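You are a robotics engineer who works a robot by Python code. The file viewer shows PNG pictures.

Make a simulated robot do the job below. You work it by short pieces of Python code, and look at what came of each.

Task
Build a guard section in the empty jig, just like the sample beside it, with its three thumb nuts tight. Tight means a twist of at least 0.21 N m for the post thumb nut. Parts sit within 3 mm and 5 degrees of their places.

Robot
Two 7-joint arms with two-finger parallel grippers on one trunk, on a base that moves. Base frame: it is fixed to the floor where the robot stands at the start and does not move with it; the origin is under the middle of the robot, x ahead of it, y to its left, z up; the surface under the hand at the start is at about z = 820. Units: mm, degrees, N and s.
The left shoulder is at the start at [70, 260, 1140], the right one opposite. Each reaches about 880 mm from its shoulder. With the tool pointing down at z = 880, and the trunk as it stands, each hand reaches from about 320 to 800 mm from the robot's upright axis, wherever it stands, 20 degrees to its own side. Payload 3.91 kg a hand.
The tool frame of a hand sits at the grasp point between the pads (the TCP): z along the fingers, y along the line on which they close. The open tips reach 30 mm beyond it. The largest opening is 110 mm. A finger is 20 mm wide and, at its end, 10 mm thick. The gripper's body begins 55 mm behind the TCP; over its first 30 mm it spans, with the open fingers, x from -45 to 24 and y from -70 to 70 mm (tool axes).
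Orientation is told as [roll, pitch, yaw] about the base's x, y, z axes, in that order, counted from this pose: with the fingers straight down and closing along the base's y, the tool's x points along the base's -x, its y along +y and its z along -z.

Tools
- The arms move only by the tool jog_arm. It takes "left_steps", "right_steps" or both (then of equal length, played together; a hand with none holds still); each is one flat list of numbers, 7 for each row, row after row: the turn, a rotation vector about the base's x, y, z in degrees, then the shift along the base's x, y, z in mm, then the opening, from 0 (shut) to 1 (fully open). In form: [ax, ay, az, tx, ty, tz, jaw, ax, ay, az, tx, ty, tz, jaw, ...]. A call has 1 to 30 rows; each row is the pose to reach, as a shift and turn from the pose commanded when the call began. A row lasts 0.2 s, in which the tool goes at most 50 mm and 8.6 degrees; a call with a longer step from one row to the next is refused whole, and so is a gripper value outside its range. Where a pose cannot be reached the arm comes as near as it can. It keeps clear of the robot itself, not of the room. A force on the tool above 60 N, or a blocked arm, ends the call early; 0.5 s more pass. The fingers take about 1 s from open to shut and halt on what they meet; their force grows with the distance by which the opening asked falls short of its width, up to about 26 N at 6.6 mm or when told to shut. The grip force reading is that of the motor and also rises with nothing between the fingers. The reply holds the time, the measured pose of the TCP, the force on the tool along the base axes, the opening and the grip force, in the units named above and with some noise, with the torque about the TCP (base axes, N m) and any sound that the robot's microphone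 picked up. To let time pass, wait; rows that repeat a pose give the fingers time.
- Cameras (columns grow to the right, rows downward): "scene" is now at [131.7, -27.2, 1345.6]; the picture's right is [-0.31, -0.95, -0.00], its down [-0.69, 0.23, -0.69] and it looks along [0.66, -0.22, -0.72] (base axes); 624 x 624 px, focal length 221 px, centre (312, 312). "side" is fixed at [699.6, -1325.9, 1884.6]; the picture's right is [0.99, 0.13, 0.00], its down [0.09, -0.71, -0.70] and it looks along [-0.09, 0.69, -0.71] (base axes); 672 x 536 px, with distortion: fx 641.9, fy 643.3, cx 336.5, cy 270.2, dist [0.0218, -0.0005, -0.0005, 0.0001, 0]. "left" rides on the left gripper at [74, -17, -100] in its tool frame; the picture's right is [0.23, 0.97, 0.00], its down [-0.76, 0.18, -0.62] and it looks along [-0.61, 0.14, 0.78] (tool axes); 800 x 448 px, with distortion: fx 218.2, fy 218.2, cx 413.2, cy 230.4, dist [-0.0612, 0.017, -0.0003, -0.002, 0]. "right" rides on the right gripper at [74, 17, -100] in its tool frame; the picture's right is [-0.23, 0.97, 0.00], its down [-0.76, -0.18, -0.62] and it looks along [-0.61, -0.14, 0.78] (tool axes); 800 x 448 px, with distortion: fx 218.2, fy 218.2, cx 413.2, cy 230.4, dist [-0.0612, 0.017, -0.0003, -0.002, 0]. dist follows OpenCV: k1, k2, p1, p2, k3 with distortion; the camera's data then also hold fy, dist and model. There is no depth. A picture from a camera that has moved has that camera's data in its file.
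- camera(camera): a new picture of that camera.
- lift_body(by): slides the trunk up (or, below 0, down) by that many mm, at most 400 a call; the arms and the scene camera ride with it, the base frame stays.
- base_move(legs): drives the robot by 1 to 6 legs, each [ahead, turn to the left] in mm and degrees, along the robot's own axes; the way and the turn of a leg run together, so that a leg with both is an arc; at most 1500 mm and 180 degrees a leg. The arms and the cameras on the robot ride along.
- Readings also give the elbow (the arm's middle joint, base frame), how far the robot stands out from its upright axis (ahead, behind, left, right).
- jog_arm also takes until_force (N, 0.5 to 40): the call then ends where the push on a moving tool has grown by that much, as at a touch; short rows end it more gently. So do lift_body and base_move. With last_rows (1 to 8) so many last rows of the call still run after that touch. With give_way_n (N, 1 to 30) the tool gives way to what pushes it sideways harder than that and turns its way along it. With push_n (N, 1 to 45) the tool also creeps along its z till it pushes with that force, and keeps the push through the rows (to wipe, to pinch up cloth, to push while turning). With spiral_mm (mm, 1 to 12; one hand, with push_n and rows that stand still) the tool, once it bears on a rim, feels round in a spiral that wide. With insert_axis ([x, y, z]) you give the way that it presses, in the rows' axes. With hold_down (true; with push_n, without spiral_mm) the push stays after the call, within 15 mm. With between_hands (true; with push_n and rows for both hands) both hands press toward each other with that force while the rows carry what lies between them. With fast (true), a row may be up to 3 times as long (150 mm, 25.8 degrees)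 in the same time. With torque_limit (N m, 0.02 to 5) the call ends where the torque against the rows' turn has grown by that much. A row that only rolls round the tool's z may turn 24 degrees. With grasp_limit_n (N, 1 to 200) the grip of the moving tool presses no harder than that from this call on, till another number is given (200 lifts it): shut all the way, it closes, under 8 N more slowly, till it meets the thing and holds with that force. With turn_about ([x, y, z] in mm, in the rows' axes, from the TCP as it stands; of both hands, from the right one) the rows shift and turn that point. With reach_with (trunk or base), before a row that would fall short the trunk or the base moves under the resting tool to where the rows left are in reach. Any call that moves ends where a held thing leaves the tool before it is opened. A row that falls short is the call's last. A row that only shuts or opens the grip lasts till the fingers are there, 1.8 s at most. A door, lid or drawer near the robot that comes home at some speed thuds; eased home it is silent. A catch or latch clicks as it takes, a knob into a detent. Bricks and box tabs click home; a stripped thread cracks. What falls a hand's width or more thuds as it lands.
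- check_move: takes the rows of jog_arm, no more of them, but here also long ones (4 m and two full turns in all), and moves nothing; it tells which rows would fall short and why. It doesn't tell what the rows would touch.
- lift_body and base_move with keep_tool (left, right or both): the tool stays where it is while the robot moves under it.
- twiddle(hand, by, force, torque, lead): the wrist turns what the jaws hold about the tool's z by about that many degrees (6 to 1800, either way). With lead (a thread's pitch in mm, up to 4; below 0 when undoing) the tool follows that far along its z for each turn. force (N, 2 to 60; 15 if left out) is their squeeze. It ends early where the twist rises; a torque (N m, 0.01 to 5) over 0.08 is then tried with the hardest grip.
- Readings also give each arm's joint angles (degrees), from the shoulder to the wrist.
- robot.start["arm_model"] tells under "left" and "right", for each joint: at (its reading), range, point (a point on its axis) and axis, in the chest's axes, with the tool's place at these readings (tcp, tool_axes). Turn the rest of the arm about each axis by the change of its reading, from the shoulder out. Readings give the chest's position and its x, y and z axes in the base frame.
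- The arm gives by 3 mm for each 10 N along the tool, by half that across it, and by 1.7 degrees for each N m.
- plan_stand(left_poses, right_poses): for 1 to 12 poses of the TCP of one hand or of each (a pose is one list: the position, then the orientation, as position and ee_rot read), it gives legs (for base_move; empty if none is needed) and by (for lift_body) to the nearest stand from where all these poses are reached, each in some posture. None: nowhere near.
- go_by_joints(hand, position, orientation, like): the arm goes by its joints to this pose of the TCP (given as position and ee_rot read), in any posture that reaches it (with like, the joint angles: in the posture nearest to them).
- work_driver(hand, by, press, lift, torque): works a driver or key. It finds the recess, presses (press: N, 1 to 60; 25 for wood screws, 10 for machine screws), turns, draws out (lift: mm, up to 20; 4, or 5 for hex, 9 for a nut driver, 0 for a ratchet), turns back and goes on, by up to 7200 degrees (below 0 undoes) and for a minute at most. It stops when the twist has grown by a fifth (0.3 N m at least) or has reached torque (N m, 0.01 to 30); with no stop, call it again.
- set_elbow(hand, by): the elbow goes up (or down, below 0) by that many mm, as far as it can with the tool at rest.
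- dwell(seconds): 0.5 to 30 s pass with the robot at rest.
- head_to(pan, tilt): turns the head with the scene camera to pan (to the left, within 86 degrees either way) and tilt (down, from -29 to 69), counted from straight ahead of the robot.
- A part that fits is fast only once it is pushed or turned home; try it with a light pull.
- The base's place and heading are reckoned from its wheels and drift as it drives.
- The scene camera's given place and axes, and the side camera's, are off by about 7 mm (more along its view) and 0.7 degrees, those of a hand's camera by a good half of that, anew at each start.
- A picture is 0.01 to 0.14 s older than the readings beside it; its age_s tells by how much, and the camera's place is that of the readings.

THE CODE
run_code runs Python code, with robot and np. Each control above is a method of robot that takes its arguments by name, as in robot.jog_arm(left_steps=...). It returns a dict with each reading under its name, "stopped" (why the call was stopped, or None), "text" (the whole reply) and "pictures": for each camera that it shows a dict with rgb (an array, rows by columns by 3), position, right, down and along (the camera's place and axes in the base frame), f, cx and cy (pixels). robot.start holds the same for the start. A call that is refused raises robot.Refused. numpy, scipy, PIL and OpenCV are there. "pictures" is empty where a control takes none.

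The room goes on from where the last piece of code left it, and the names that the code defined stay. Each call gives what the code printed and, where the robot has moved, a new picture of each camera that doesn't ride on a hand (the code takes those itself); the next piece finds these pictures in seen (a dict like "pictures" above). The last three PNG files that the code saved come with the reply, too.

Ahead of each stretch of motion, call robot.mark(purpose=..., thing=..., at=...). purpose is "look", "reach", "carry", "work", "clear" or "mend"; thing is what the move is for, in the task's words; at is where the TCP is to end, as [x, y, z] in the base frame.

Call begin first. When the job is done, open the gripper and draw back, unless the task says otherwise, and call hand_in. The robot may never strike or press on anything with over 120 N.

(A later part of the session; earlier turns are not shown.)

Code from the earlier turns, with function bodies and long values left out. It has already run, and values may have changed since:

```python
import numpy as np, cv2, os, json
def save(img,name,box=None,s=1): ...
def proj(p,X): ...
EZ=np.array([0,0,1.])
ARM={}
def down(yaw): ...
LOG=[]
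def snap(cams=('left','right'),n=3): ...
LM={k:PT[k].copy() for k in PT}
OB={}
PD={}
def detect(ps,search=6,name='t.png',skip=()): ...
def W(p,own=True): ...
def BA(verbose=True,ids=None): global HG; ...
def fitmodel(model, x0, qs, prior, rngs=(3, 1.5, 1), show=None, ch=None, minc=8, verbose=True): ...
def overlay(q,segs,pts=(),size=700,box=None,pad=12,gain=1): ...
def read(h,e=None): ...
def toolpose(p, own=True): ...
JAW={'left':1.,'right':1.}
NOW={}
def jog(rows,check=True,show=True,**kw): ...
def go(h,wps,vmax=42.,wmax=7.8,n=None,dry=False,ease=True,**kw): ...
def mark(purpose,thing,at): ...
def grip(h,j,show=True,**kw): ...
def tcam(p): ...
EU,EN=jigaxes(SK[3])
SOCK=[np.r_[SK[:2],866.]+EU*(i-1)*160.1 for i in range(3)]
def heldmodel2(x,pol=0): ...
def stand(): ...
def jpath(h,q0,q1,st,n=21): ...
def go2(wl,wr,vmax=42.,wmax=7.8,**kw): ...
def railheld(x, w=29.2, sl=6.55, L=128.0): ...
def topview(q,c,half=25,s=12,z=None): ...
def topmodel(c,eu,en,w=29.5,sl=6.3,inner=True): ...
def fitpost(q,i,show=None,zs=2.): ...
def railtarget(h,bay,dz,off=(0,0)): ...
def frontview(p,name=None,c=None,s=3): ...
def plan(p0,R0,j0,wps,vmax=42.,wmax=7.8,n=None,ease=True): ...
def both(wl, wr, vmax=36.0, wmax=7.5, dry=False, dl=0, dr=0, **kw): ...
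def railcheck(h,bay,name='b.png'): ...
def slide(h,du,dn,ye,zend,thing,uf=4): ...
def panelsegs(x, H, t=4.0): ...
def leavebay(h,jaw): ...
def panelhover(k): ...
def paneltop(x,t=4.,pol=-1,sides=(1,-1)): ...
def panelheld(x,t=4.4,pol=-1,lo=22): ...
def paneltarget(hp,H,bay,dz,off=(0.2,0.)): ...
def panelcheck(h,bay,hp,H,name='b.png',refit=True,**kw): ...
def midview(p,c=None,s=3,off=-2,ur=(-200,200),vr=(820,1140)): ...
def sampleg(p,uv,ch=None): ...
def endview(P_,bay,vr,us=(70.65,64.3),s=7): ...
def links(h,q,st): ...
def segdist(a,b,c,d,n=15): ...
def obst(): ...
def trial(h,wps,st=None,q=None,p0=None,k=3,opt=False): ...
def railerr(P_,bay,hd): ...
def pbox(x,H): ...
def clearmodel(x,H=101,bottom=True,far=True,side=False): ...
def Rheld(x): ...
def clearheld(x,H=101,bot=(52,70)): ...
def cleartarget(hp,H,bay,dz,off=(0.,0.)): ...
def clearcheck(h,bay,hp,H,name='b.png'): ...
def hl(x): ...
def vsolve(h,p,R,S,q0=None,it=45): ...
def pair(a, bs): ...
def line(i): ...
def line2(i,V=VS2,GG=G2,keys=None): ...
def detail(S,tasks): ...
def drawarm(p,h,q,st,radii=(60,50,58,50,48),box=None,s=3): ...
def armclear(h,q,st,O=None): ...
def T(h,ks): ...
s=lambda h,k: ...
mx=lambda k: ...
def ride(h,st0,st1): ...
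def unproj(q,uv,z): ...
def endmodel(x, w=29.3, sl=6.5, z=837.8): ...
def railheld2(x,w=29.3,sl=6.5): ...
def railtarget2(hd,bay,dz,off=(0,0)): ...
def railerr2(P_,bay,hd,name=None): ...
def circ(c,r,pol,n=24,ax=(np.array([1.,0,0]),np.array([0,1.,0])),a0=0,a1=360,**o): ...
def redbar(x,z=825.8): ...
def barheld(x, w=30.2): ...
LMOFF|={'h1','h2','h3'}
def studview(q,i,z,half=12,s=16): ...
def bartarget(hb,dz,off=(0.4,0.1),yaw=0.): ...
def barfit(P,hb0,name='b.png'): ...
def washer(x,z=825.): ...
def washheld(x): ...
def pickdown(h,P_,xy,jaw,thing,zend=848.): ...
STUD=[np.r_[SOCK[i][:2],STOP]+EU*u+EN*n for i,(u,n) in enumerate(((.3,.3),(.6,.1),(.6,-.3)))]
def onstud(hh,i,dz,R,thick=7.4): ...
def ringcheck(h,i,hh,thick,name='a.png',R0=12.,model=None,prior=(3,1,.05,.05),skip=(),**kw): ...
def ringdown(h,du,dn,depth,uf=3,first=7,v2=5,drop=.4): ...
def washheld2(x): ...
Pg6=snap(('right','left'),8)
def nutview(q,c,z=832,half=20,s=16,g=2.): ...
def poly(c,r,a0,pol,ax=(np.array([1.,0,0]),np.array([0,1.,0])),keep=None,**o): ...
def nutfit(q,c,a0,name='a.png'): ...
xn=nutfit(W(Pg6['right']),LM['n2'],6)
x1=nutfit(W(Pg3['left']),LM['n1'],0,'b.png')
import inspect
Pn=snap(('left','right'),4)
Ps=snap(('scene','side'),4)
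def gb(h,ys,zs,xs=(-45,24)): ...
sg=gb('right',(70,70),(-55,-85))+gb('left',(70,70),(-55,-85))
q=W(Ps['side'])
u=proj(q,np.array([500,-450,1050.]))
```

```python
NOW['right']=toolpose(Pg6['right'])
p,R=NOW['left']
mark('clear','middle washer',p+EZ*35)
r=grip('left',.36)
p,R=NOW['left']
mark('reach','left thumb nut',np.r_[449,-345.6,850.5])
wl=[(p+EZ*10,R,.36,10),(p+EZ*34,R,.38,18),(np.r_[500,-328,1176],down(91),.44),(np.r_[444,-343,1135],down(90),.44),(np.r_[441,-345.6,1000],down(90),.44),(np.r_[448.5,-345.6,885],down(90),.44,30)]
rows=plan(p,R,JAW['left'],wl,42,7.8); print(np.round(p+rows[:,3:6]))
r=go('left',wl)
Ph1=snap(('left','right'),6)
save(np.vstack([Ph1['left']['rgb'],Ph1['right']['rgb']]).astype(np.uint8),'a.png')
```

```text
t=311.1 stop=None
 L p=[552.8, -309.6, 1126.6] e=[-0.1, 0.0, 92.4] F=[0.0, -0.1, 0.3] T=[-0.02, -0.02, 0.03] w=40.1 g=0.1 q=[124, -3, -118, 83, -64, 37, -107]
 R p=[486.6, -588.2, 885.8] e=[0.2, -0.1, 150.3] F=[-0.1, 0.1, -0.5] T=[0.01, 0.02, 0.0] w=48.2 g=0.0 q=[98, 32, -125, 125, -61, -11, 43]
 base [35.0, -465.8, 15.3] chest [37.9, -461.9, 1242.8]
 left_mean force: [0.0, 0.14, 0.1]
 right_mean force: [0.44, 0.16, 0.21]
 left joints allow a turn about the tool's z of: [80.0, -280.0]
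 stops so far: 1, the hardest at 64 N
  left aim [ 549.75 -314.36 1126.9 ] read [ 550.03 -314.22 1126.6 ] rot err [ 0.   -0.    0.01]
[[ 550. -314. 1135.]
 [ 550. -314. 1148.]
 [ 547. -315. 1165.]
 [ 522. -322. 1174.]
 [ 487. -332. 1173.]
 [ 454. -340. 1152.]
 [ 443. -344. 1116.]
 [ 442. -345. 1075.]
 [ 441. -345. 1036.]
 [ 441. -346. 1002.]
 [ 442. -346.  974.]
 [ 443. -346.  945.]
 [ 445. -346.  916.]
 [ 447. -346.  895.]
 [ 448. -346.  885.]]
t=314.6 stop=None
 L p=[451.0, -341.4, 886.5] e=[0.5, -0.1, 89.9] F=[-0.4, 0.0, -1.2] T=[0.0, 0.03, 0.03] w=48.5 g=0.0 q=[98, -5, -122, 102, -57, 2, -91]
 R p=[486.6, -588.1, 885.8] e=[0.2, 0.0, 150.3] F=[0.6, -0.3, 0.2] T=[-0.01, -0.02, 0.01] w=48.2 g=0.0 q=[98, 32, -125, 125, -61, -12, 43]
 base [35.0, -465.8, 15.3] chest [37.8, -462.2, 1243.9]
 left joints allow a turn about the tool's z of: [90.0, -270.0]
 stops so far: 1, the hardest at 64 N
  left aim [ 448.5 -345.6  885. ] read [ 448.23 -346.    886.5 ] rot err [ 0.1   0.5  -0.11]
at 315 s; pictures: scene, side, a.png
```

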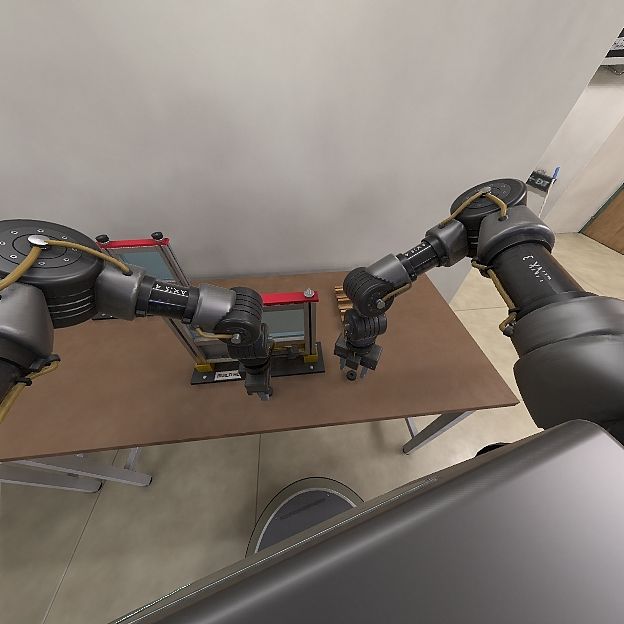

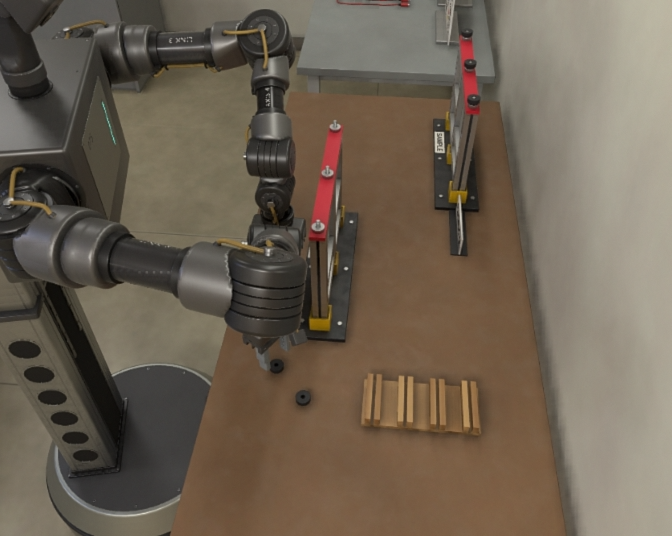

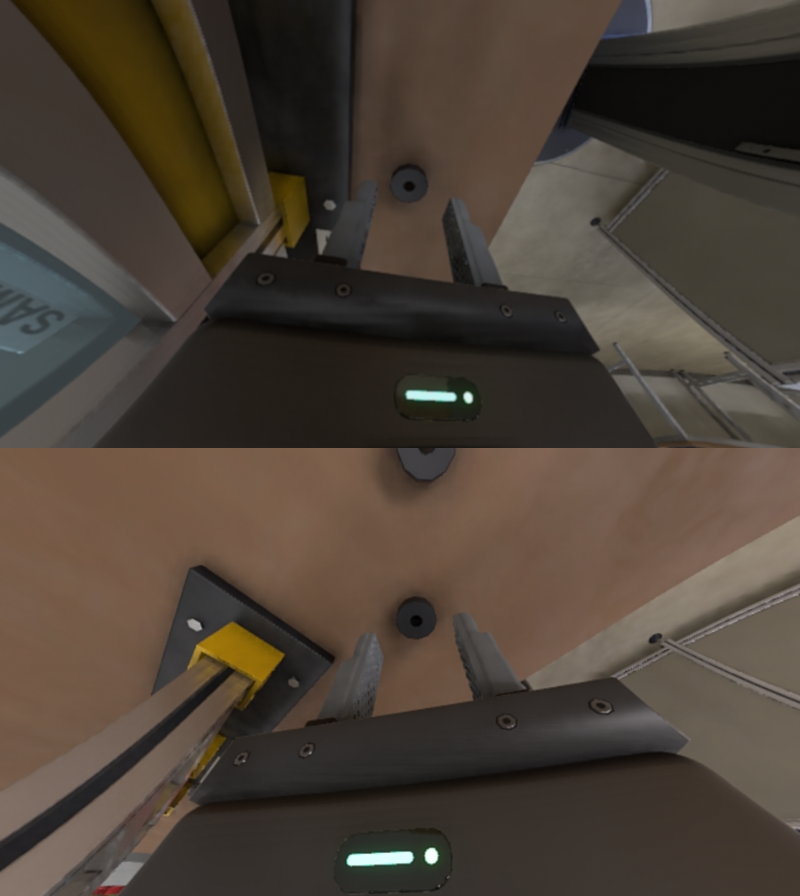

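```python
detect([Ph1['left'],Ph1['right']],search=5,name=None); BA(0)
for h in ('left','right'): print(h,list(OB[Ph1[h]['id']]),PD.get(Ph1[h]['id']),toolpose(Ph1[h])[0])
ql,qr=W(Ph1['left']),W(Ph1['right'])
x1=nutfit(ql,x1[:2],0.4,'a.png'); xn=nutfit(qr,xn[:2],6.9,'b.png')
save(np.hstack([nutview(ql,x1[:2]+[15,0],z=826,half=50,s=7,g=1.6),nutview(qr,xn[:2],z=832,half=50,s=7,g=1.6)]),'c.png')
```

```text
left ['j2n', 'n1'] [ 0.02  0.01  0.02  0.15 -0.28  0.08] [ 447.59 -346.42  886.15]
right ['j3f', 'j3n', 'n2'] [ 0.01  0.    0.04  0.08 -0.13  0.1 ] [ 483.36 -592.5   885.33]
fit [ 449.37 -345.63   14.86    0.59    4.22] sd [0.07 0.09 0.09 1.86 0.08]
fit [ 483.32 -593.38   13.96    6.49    4.15] sd [0.07 0.09 0.06 1.67 0.14]
at 315 s; pictures: a.png, b.png, c.png
```

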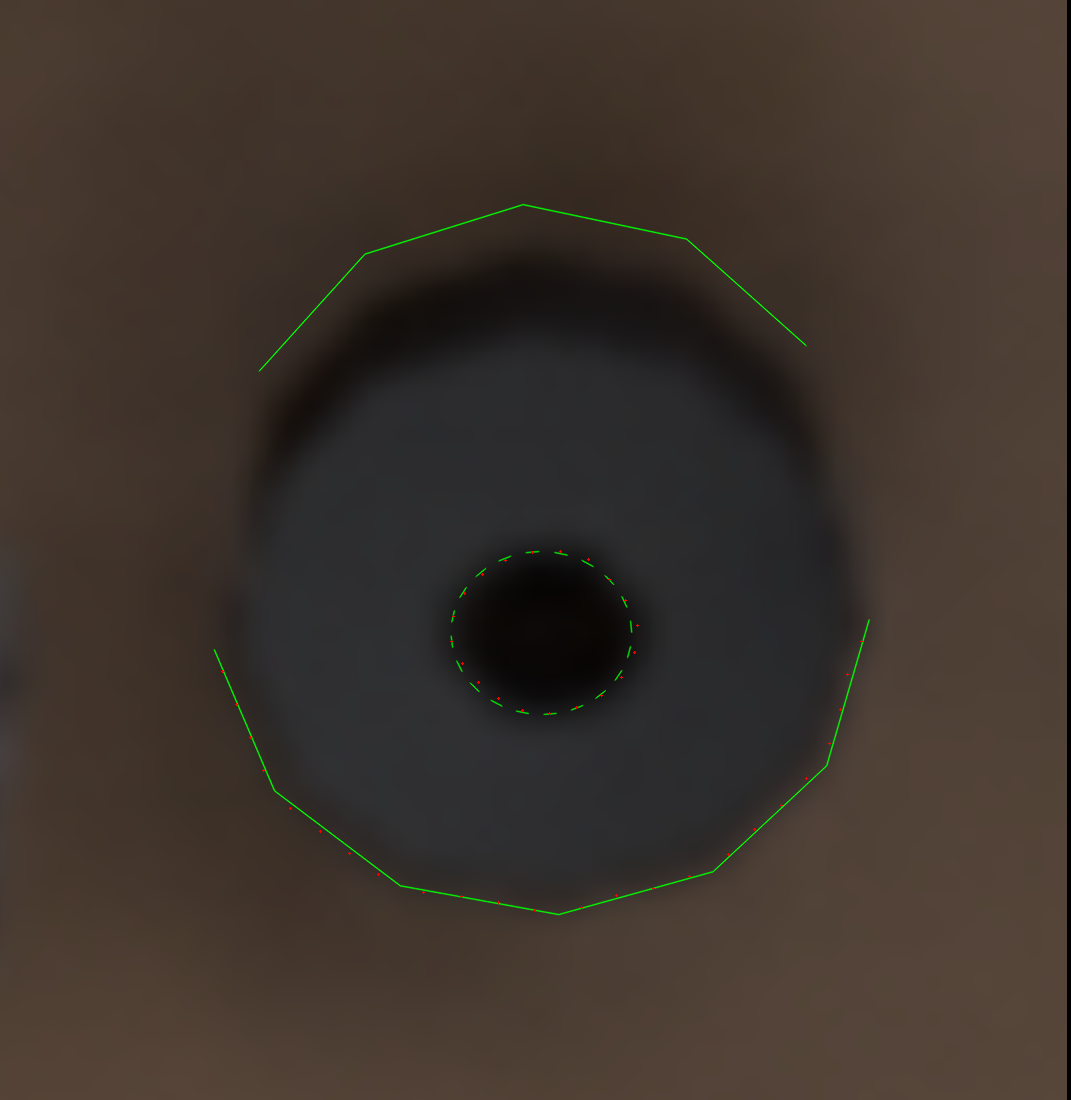

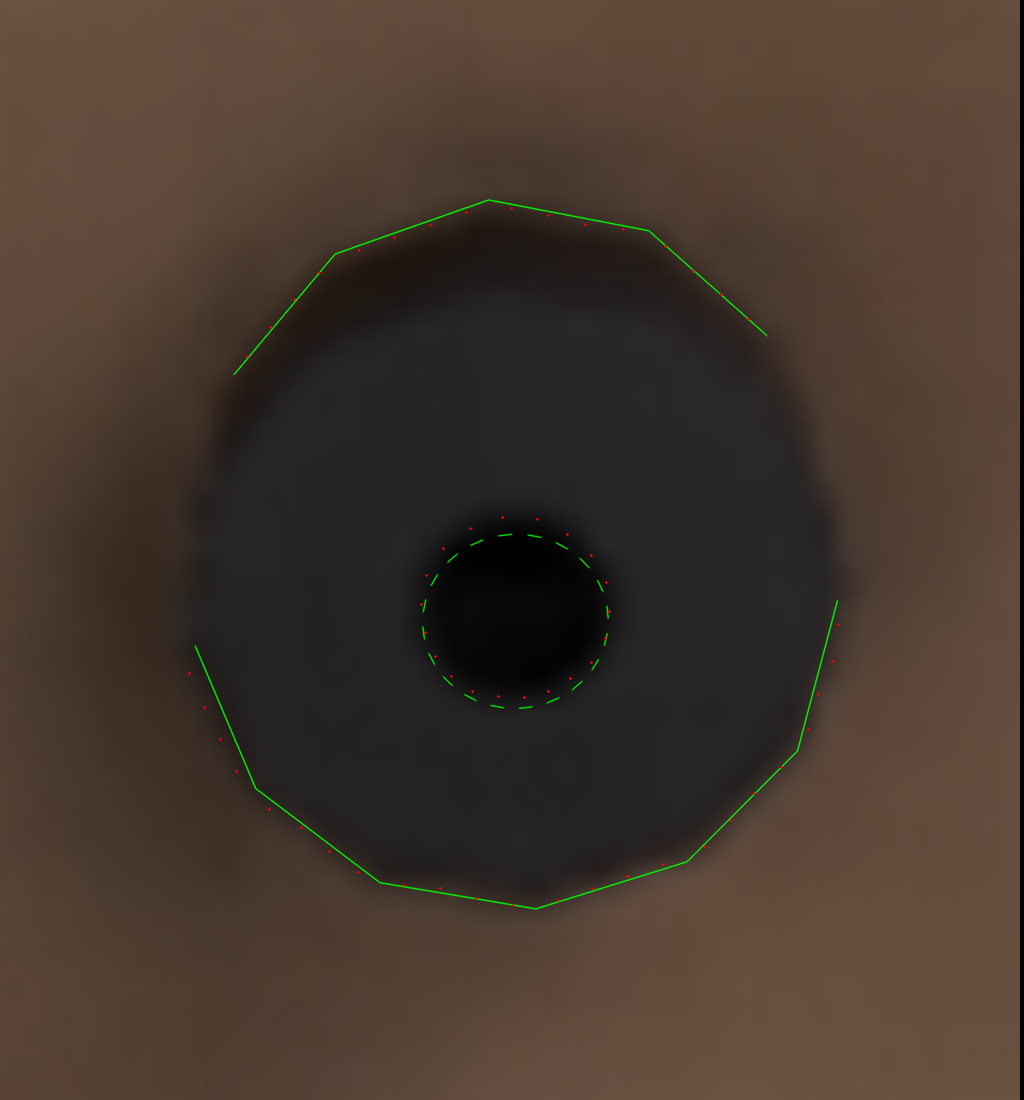

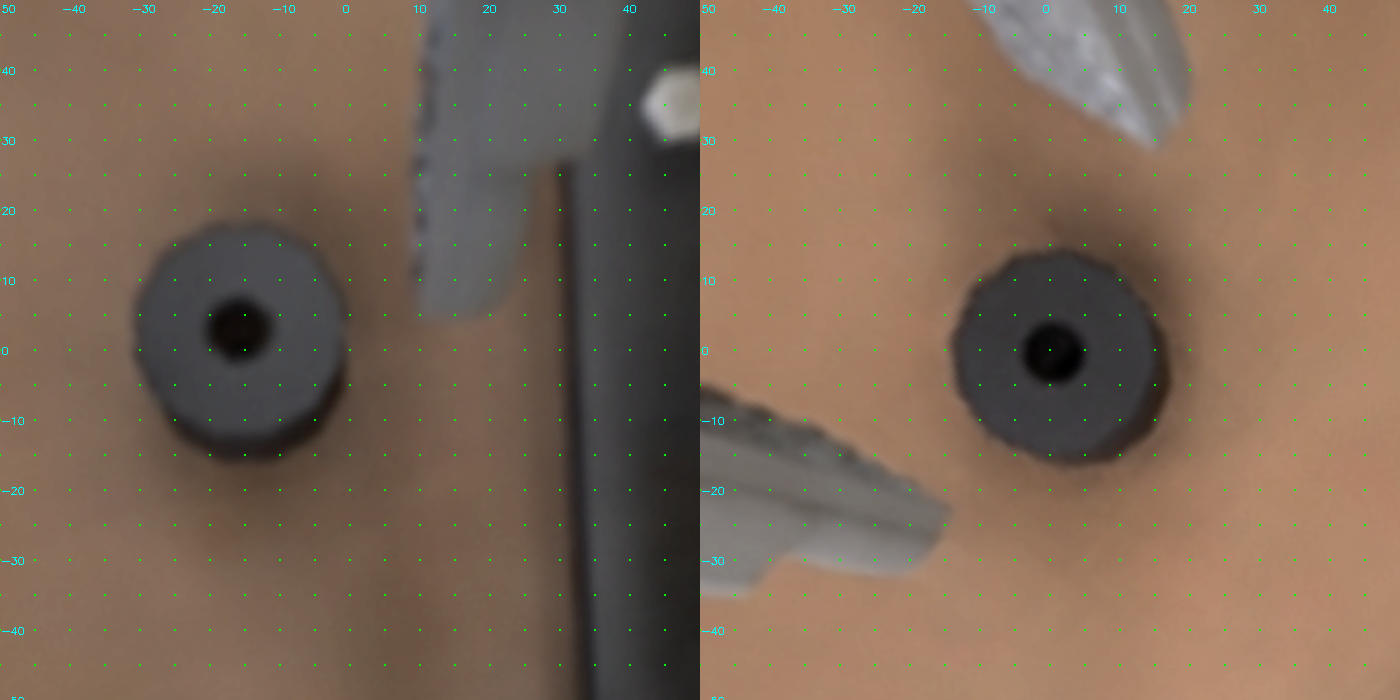

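```python
def z(img,box,s,g=1.5): return np.clip(cv2.resize(img[box[1]:box[3],box[0]:box[2]].astype(np.float32),None,fx=s,fy=s,interpolation=cv2.INTER_CUBIC)*g,0,255).astype(np.uint8)
Ps=snap(('scene','side'),8)
a=z(Pn['left']['rgb'],(100,315,170,375),8); b=z(Ps['scene']['rgb'],(140,220,175,250),16,1.); 
c=z(Ps['side']['rgb'],(285,382,320,412),16,1.8); d=z(Ps['side']['rgb'],(456,88,491,118),16,1.5)
save(np.vstack([np.hstack([a,b]),np.hstack([c,d])]),'a.png')
print(LM['n1'],LM['n2'],LM['n3'], LMOFF)
```

```text
[ 449.08 -345.66  832.45] [ 483.93 -593.38  832.46] [ 548.79 -659.49  832.46] {'w3', 'w1', 'h1', 'h2', 'w2', 'h3'}
at 315 s; pictures: a.png
```

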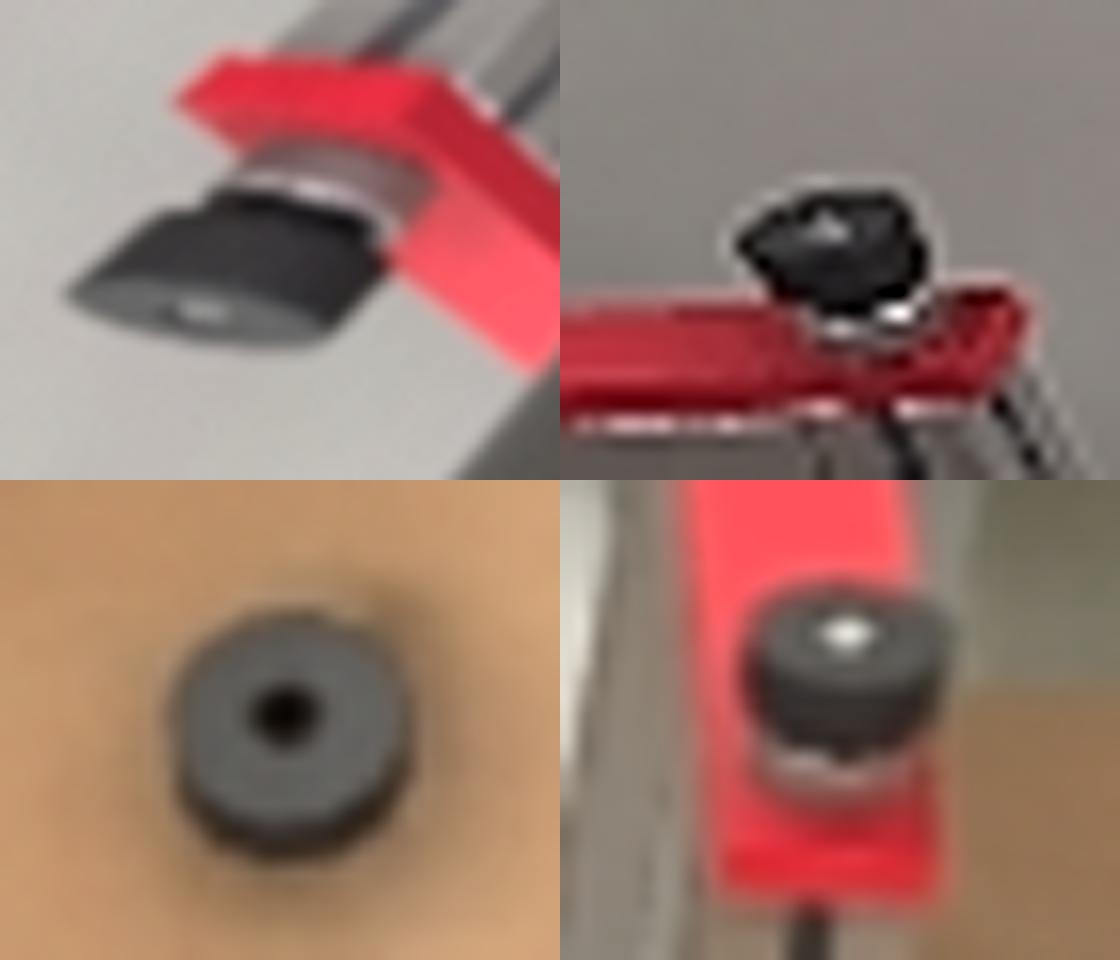

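```python
rows={}
tg={'left':(np.r_[449.2,-345.65,850.8],down(90.5)),'right':(np.r_[483.85,-593.38,850.8],down(156.6))}
for h in tg:
    NOW[h]=toolpose(Ph1[h])
n=0
for it in range(2):
    for h,(pg,Rv) in tg.items():
        rows[h]=plan(*NOW[h],JAW[h],[(pg+EZ*5,Rv,.40,5),(pg,Rv,.40,2.)],5.,7.8,n or None)
    n=max(len(v) for v in rows.values())
print(n)
mark('reach','thumb nuts',tg['right'][0])
r=jog(rows,until_force=2.5)
Pd=snap(('left','right'),4)
save(np.hstack([z(Pd['left']['rgb'],(330,130,490,290),4,1.6),z(Pd['right']['rgb'],(330,130,490,290),4,1.6)]),'a.png')
```

```text
10
t=317.3 stop=stopped in row 10 (left hand): the force on the tool changed by as much as was asked; the commanded pose now lies on the row's line, as far along as the tool got
 L p=[453.4, -340.4, 850.2] e=[-0.6, 0.2, 90.4] F=[0.2, 0.1, 0.4] T=[0.03, -0.02, -0.01] w=44.6 g=0.1 q=[94, -5, -125, 99, -54, -1, -92]
 R p=[487.2, -588.6, 851.8] e=[-0.2, 0.0, 156.6] F=[-0.3, -0.5, -0.9] T=[0.0, -0.03, -0.01] w=44.0 g=0.1 q=[93, 32, -126, 122, -58, -16, 33]
 base [35.0, -465.8, 15.3] chest [37.6, -461.9, 1245.5]
 left joints allow a turn about the tool's z of: [90.0, -270.0]
 right joints allow a turn about the tool's z of: [140.0, -200.0]
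 stops so far: 1, the hardest at 64 N
 stopped in row 10 (left hand): the force on the tool changed by as much as was asked; the commanded pose now lies on the row's line, as far along as the tool got
  left aim [ 449.2  -345.65  850.8 ] read [ 450.58 -345.03  850.2 ] rot err [-0.2  -0.6  -0.12]
  right aim [ 483.85 -593.38  850.8 ] read [ 484.29 -593.24  851.8 ] rot err [ 0.18 -0.08 -0.02]
at 317 s; pictures: scene, side, a.png
```

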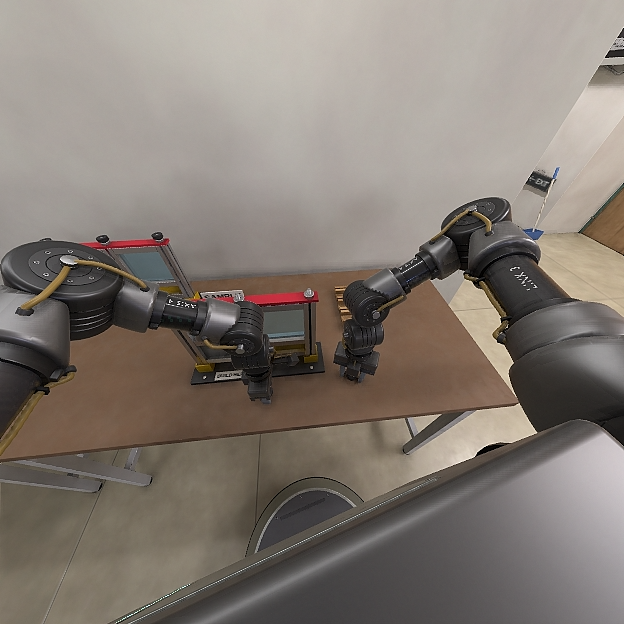

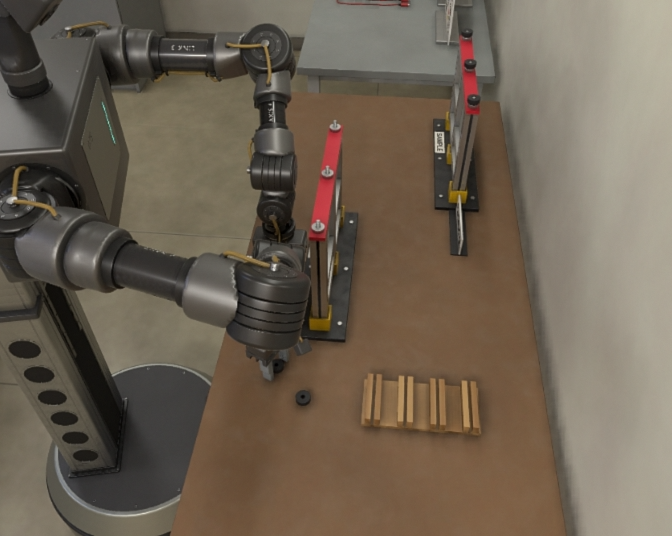

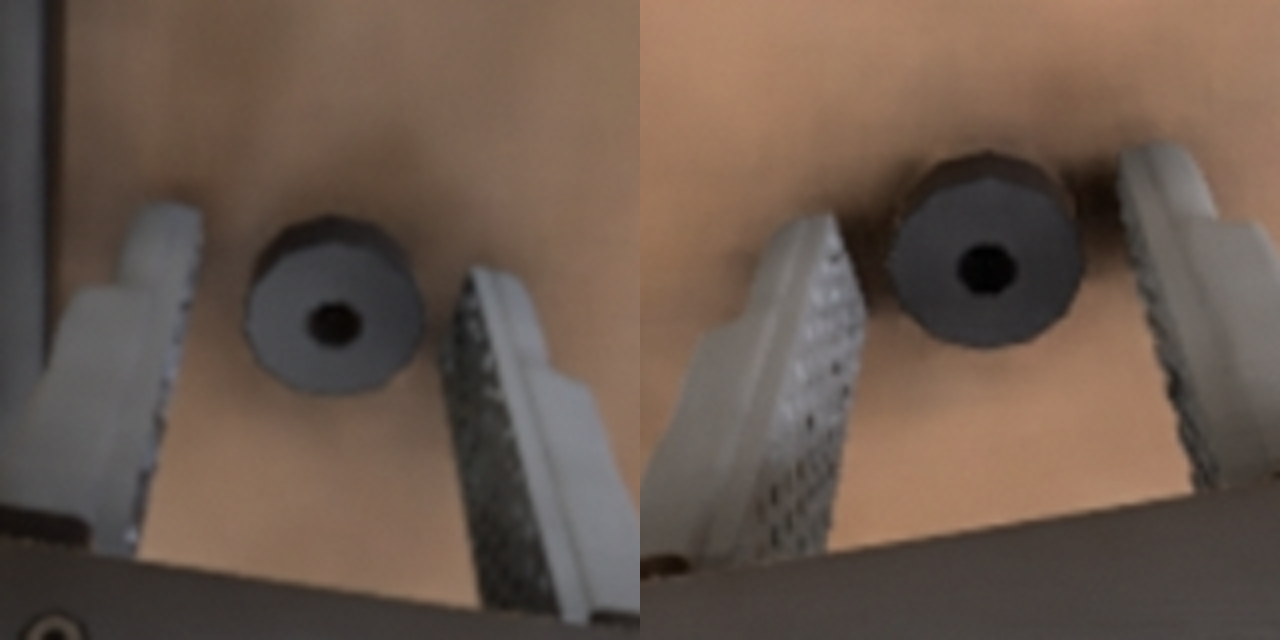

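```python
def nutheld(x):
    c=np.array(x[:3])
    return circ(c,x[3],1,20)+poly(c,x[4],x[5],1,keep=lambda k,u:(k in (5,6,7)),ch=(1.,0,0),minc=4)+poly(c+[0,0,x[6]],x[4],x[5],1,keep=lambda k,u:(k in (0,1,11)),ch=(1.,0,0),minc=4)
detect([Pd['left'],Pd['right']],search=5,name=None); BA(0)
HH={}
for h,n in (('left','n1'),('right','n2')):
    p,R=toolpose(Pd[h]); c=R.T@(LM[n]-p); print(h,list(OB[Pd[h]['id']]),PD.get(Pd[h]['id']),p,'nut in tool',c,'tilt',np.degrees(R[:2,2]))
    HH[h]=fitmodel(nutheld,np.r_[c,4.3,14.5,0,10],[tcam(Pd[h])],(2,2,.3,.5,.5,5,2),rngs=(1.5,1,1),show={'left':'a.png','right':'b.png'}[h])
```

```text
left ['j2n', 'n1'] [ 0.01  0.01  0.02  0.04 -0.19  0.18] [ 449.84 -344.96  849.81] nut in tool [ 0.64  0.91 17.32] tilt [ 0.49 -0.16]
fit [ 1.17  0.67 17.32  4.24 14.76 -0.46  8.83] sd [0.21 0.09 0.3  0.06 0.12 1.61 0.41]
right ['j1n', 'j2n', 'j3f', 'j3n', 'n2'] [ 0.02  0.06  0.04  0.55 -0.37  0.43] [ 483.86 -593.04  851.5 ] nut in tool [ 0.2   0.3  18.99] tilt [0.06 0.11]
fit [ 0.55  0.38 19.01  4.28 14.36 -1.42  9.51] sd [0.18 0.08 0.3  0.06 0.1  1.41 0.44]
at 317 s; pictures: a.png, b.png
```

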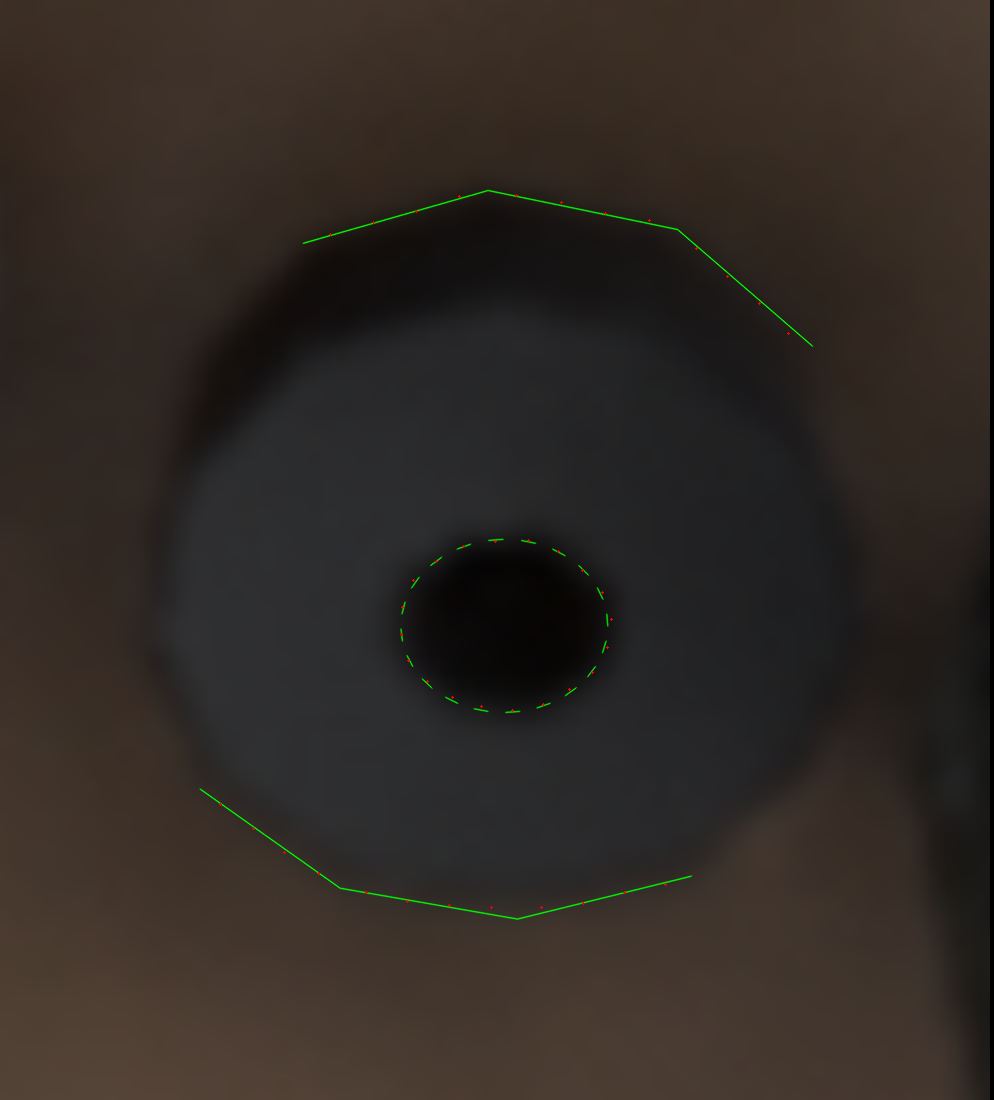

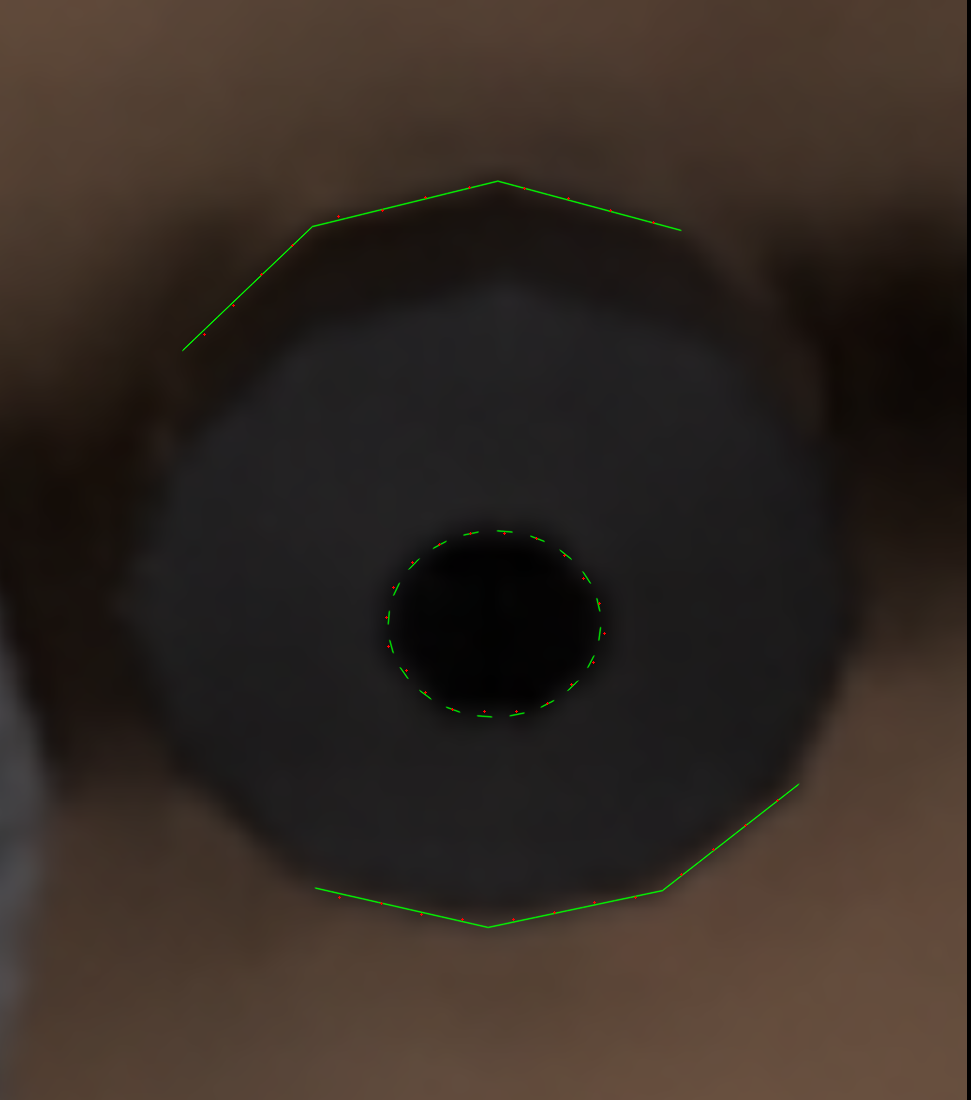

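```python
for h in ('left','right'): NOW[h]=toolpose(Pd[h])
r=jog({h:np.array([[0,0,0,0,0,0,0.]]) for h in ('left','right')},check=False)
LMOFF|={'n1','n2'}
Pc=snap(('left','right'),6)
detect([Pc['left'],Pc['right']],search=5,name=None); BA(0)
for h in ('left','right'):
    print(h,toolpose(Pc[h])[0])
    x=HH[h].copy(); x[1]=0
    HH[h]=fitmodel(nutheld,x,[tcam(Pc[h])],(2,2,.3,.5,.5,5,.5),rngs=(1.5,1,1),show={'left':'a.png','right':'b.png'}[h])
for h,i in (('left',0),('right',2)):
    for yw in (150,180,210):
        print(h,yw)
        p,R=NOW[h]
        if h=='left': w=[(p+[-3,0,60],R,0),(p+[-8,8,200],R,0),(np.r_[470,-270,1172],down(90+(yw-90)*.4),0),(STUD[0]+[-5,-10,62],down(yw-5),0),(STUD[0]+EZ*36,down(yw),0)]
        else: w=[(p+[0,0,60],R,0),(p+[15,10,230],down(157+(yw-157)*.4),0),(STUD[2]+[-8,-30,66],down(yw),0),(STUD[2]+EZ*36,down(yw),0)]
        trial(h,w,k=5,opt=True)
```

```text
t=318.1 stop=None
 L p=[453.6, -340.4, 850.2] e=[-0.5, 0.2, 90.4] F=[0.8, 0.1, -0.2] T=[0.02, 0.01, -0.02] w=27.7 g=25.4 q=[94, -5, -125, 99, -54, -1, -92]
 R p=[487.6, -588.7, 851.6] e=[-0.3, -0.1, 156.6] F=[0.1, -0.6, 0.4] T=[-0.01, 0.06, 0.01] w=28.1 g=26.3 q=[93, 32, -126, 122, -58, -16, 33]
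 base [35.0, -465.8, 15.3] chest [37.7, -462.0, 1245.5]
 left_mean force: [0.18, 0.26, 0.29]
 right_mean force: [-0.01, 0.1, 0.26]
 left joints allow a turn about the tool's z of: [90.0, -270.0]
 right joints allow a turn about the tool's z of: [140.0, -200.0]
 stops so far: 1, the hardest at 64 N
  left aim [ 449.84 -344.96  849.81] read [ 450.72 -345.06  850.2 ] rot err [-0.04 -0.01  0.09]
  right aim [ 483.86 -593.04  851.5 ] read [ 484.61 -593.38  851.6 ] rot err [ 0.21  0.03 -0.03]
left [ 450.06 -345.13  849.93]
fit [ 1.01 -0.26 17.31  4.27 14.85 -0.83  8.69] sd [0.21 0.09 0.3  0.07 0.12 1.77 0.36]
right [ 484.24 -593.46  851.46]
fit [ 0.28  0.   19.    4.33 14.34 -0.18  9.68] sd [0.18 0.08 0.3  0.06 0.09 1.33 0.34]
left 150
   [ 449 -345  870] [  95   -4 -121  101  -58   -1  -92] m 19 j2 err 0.0 self 192 (33, 'wr/post1')
   [ 443 -332 1076] [ 123    2 -113  112  -58   22  -84] m 25 j2 err 0.0 self 173 (68, 'fl/post1')
   [ 499 -223 1176] [ 134   11 -123   99  -60   39  -72] m 24 j5 err 0.0 self 184 (128, 'fl/post0')
   [ 544 -154 1152] [ 128   13 -128   87  -64   39  -65] m 19 j3 err 0.0 self 194 (86, 'fl/post0')
left 180
   [ 449 -345  870] [  95   -4 -121  100  -58   -1  -92] m 19 j2 err 0.0 self 192 (33, 'wr/post1')
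   [ 443 -333 1070] [ 122    2 -113  112  -58   21  -84] m 25 j2 err 0.0 self 173 (66, 'fl/post1')
   [ 472 -266 1172] [ 135    9 -118  105  -58   38  -62] m 26 j5 err 0.0 self 178 (129, 'fl/post1')
   [ 526 -185 1178] [ 133   11 -126   91  -63   41  -44] m 21 j3 err 0.0 self 187 (115, 'fl/post0')
   [ 544 -154 1152] [ 128   13 -128   87  -64   39  -35] m 19 j3 err 0.0 self 194 (86, 'fl/post0')
left 210
   [ 449 -345  870] [  95   -4 -121  100  -58   -1  -92] m 19 j2 err 0.0 self 192 (33, 'wr/post1')
   [ 442 -333 1070] [ 122    2 -113  112  -58   21  -83] m 25 j2 err 0.0 self 173 (66, 'fl/post1')
   [ 463 -284 1165] [ 134    8 -117  107  -58   36  -57] m 26 j5 err 0.0 self 176 (123, 'fl/post1')
   [ 496 -229 1176] [ 134   10 -122  100  -60   39  -32] m 24 j5 err 0.0 self 183 (131, 'fl/post0')
   [ 536 -168 1178] [ 132   12 -128   88  -64   42  -10] m 19 j3 err 0.0 self 189 (112, 'fl/post0')
   [ 544 -154 1152] [ 128   13 -128   87  -64   39   -5] m 19 j3 err 0.0 self 195 (86, 'fl/post0')
right 150
   [ 484 -593  871] [  94   33 -124  124  -61  -14   35] m 20 j4 err 0.0 self 232 (59, 'wr/post2')
   [ 497 -585 1068] [ 126   33 -122  131  -62   15   44] m 13 j4 err 0.0 self 225 (79, 'fl/post2')
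   [ 554 -482 1163] [ 134   16 -123  106  -60   36   41] m 24 j5 err 0.0 self 198 (97, 'fl/post2')
   [ 556 -474 1152] [ 133   15 -123  105  -60   34   42] m 24 j3 err 0.0 self 197 (86, 'fl/post2')
right 180
   [ 484 -593  871] [  94   33 -124  124  -61  -14   35] m 20 j4 err 0.0 self 232 (59, 'wr/post2')
   [ 497 -585 1068] [ 126   33 -122  131  -62   15   33] m 13 j4 err 0.0 self 225 (79, 'fl/post2')
   [ 554 -482 1163] [ 134   16 -123  106  -60   36   11] m 24 j5 err 0.0 self 198 (97, 'fl/post2')
   [ 556 -474 1152] [ 133   15 -123  105  -60   34   12] m 24 j3 err 0.0 self 197 (86, 'fl/post2')
right 210
   [ 484 -593  871] [  94   33 -124  124  -61  -14   35] m 20 j4 err 0.0 self 232 (59, 'wr/post2')
   [ 496 -585 1067] [ 126   33 -122  131  -62   15   23] m 13 j4 err 0.0 self 225 (79, 'fl/post2')
   [ 548 -504 1182] [ 137   19 -123  108  -62   37  -20] m 22 j5 err 0.0 self 203 (118, 'fl/post2')
   [ 556 -474 1152] [ 133   15 -123  105  -60   34  -18] m 24 j3 err 0.0 self 197 (86, 'fl/post2')
at 318 s; pictures: scene, side, a.png, b.png
```

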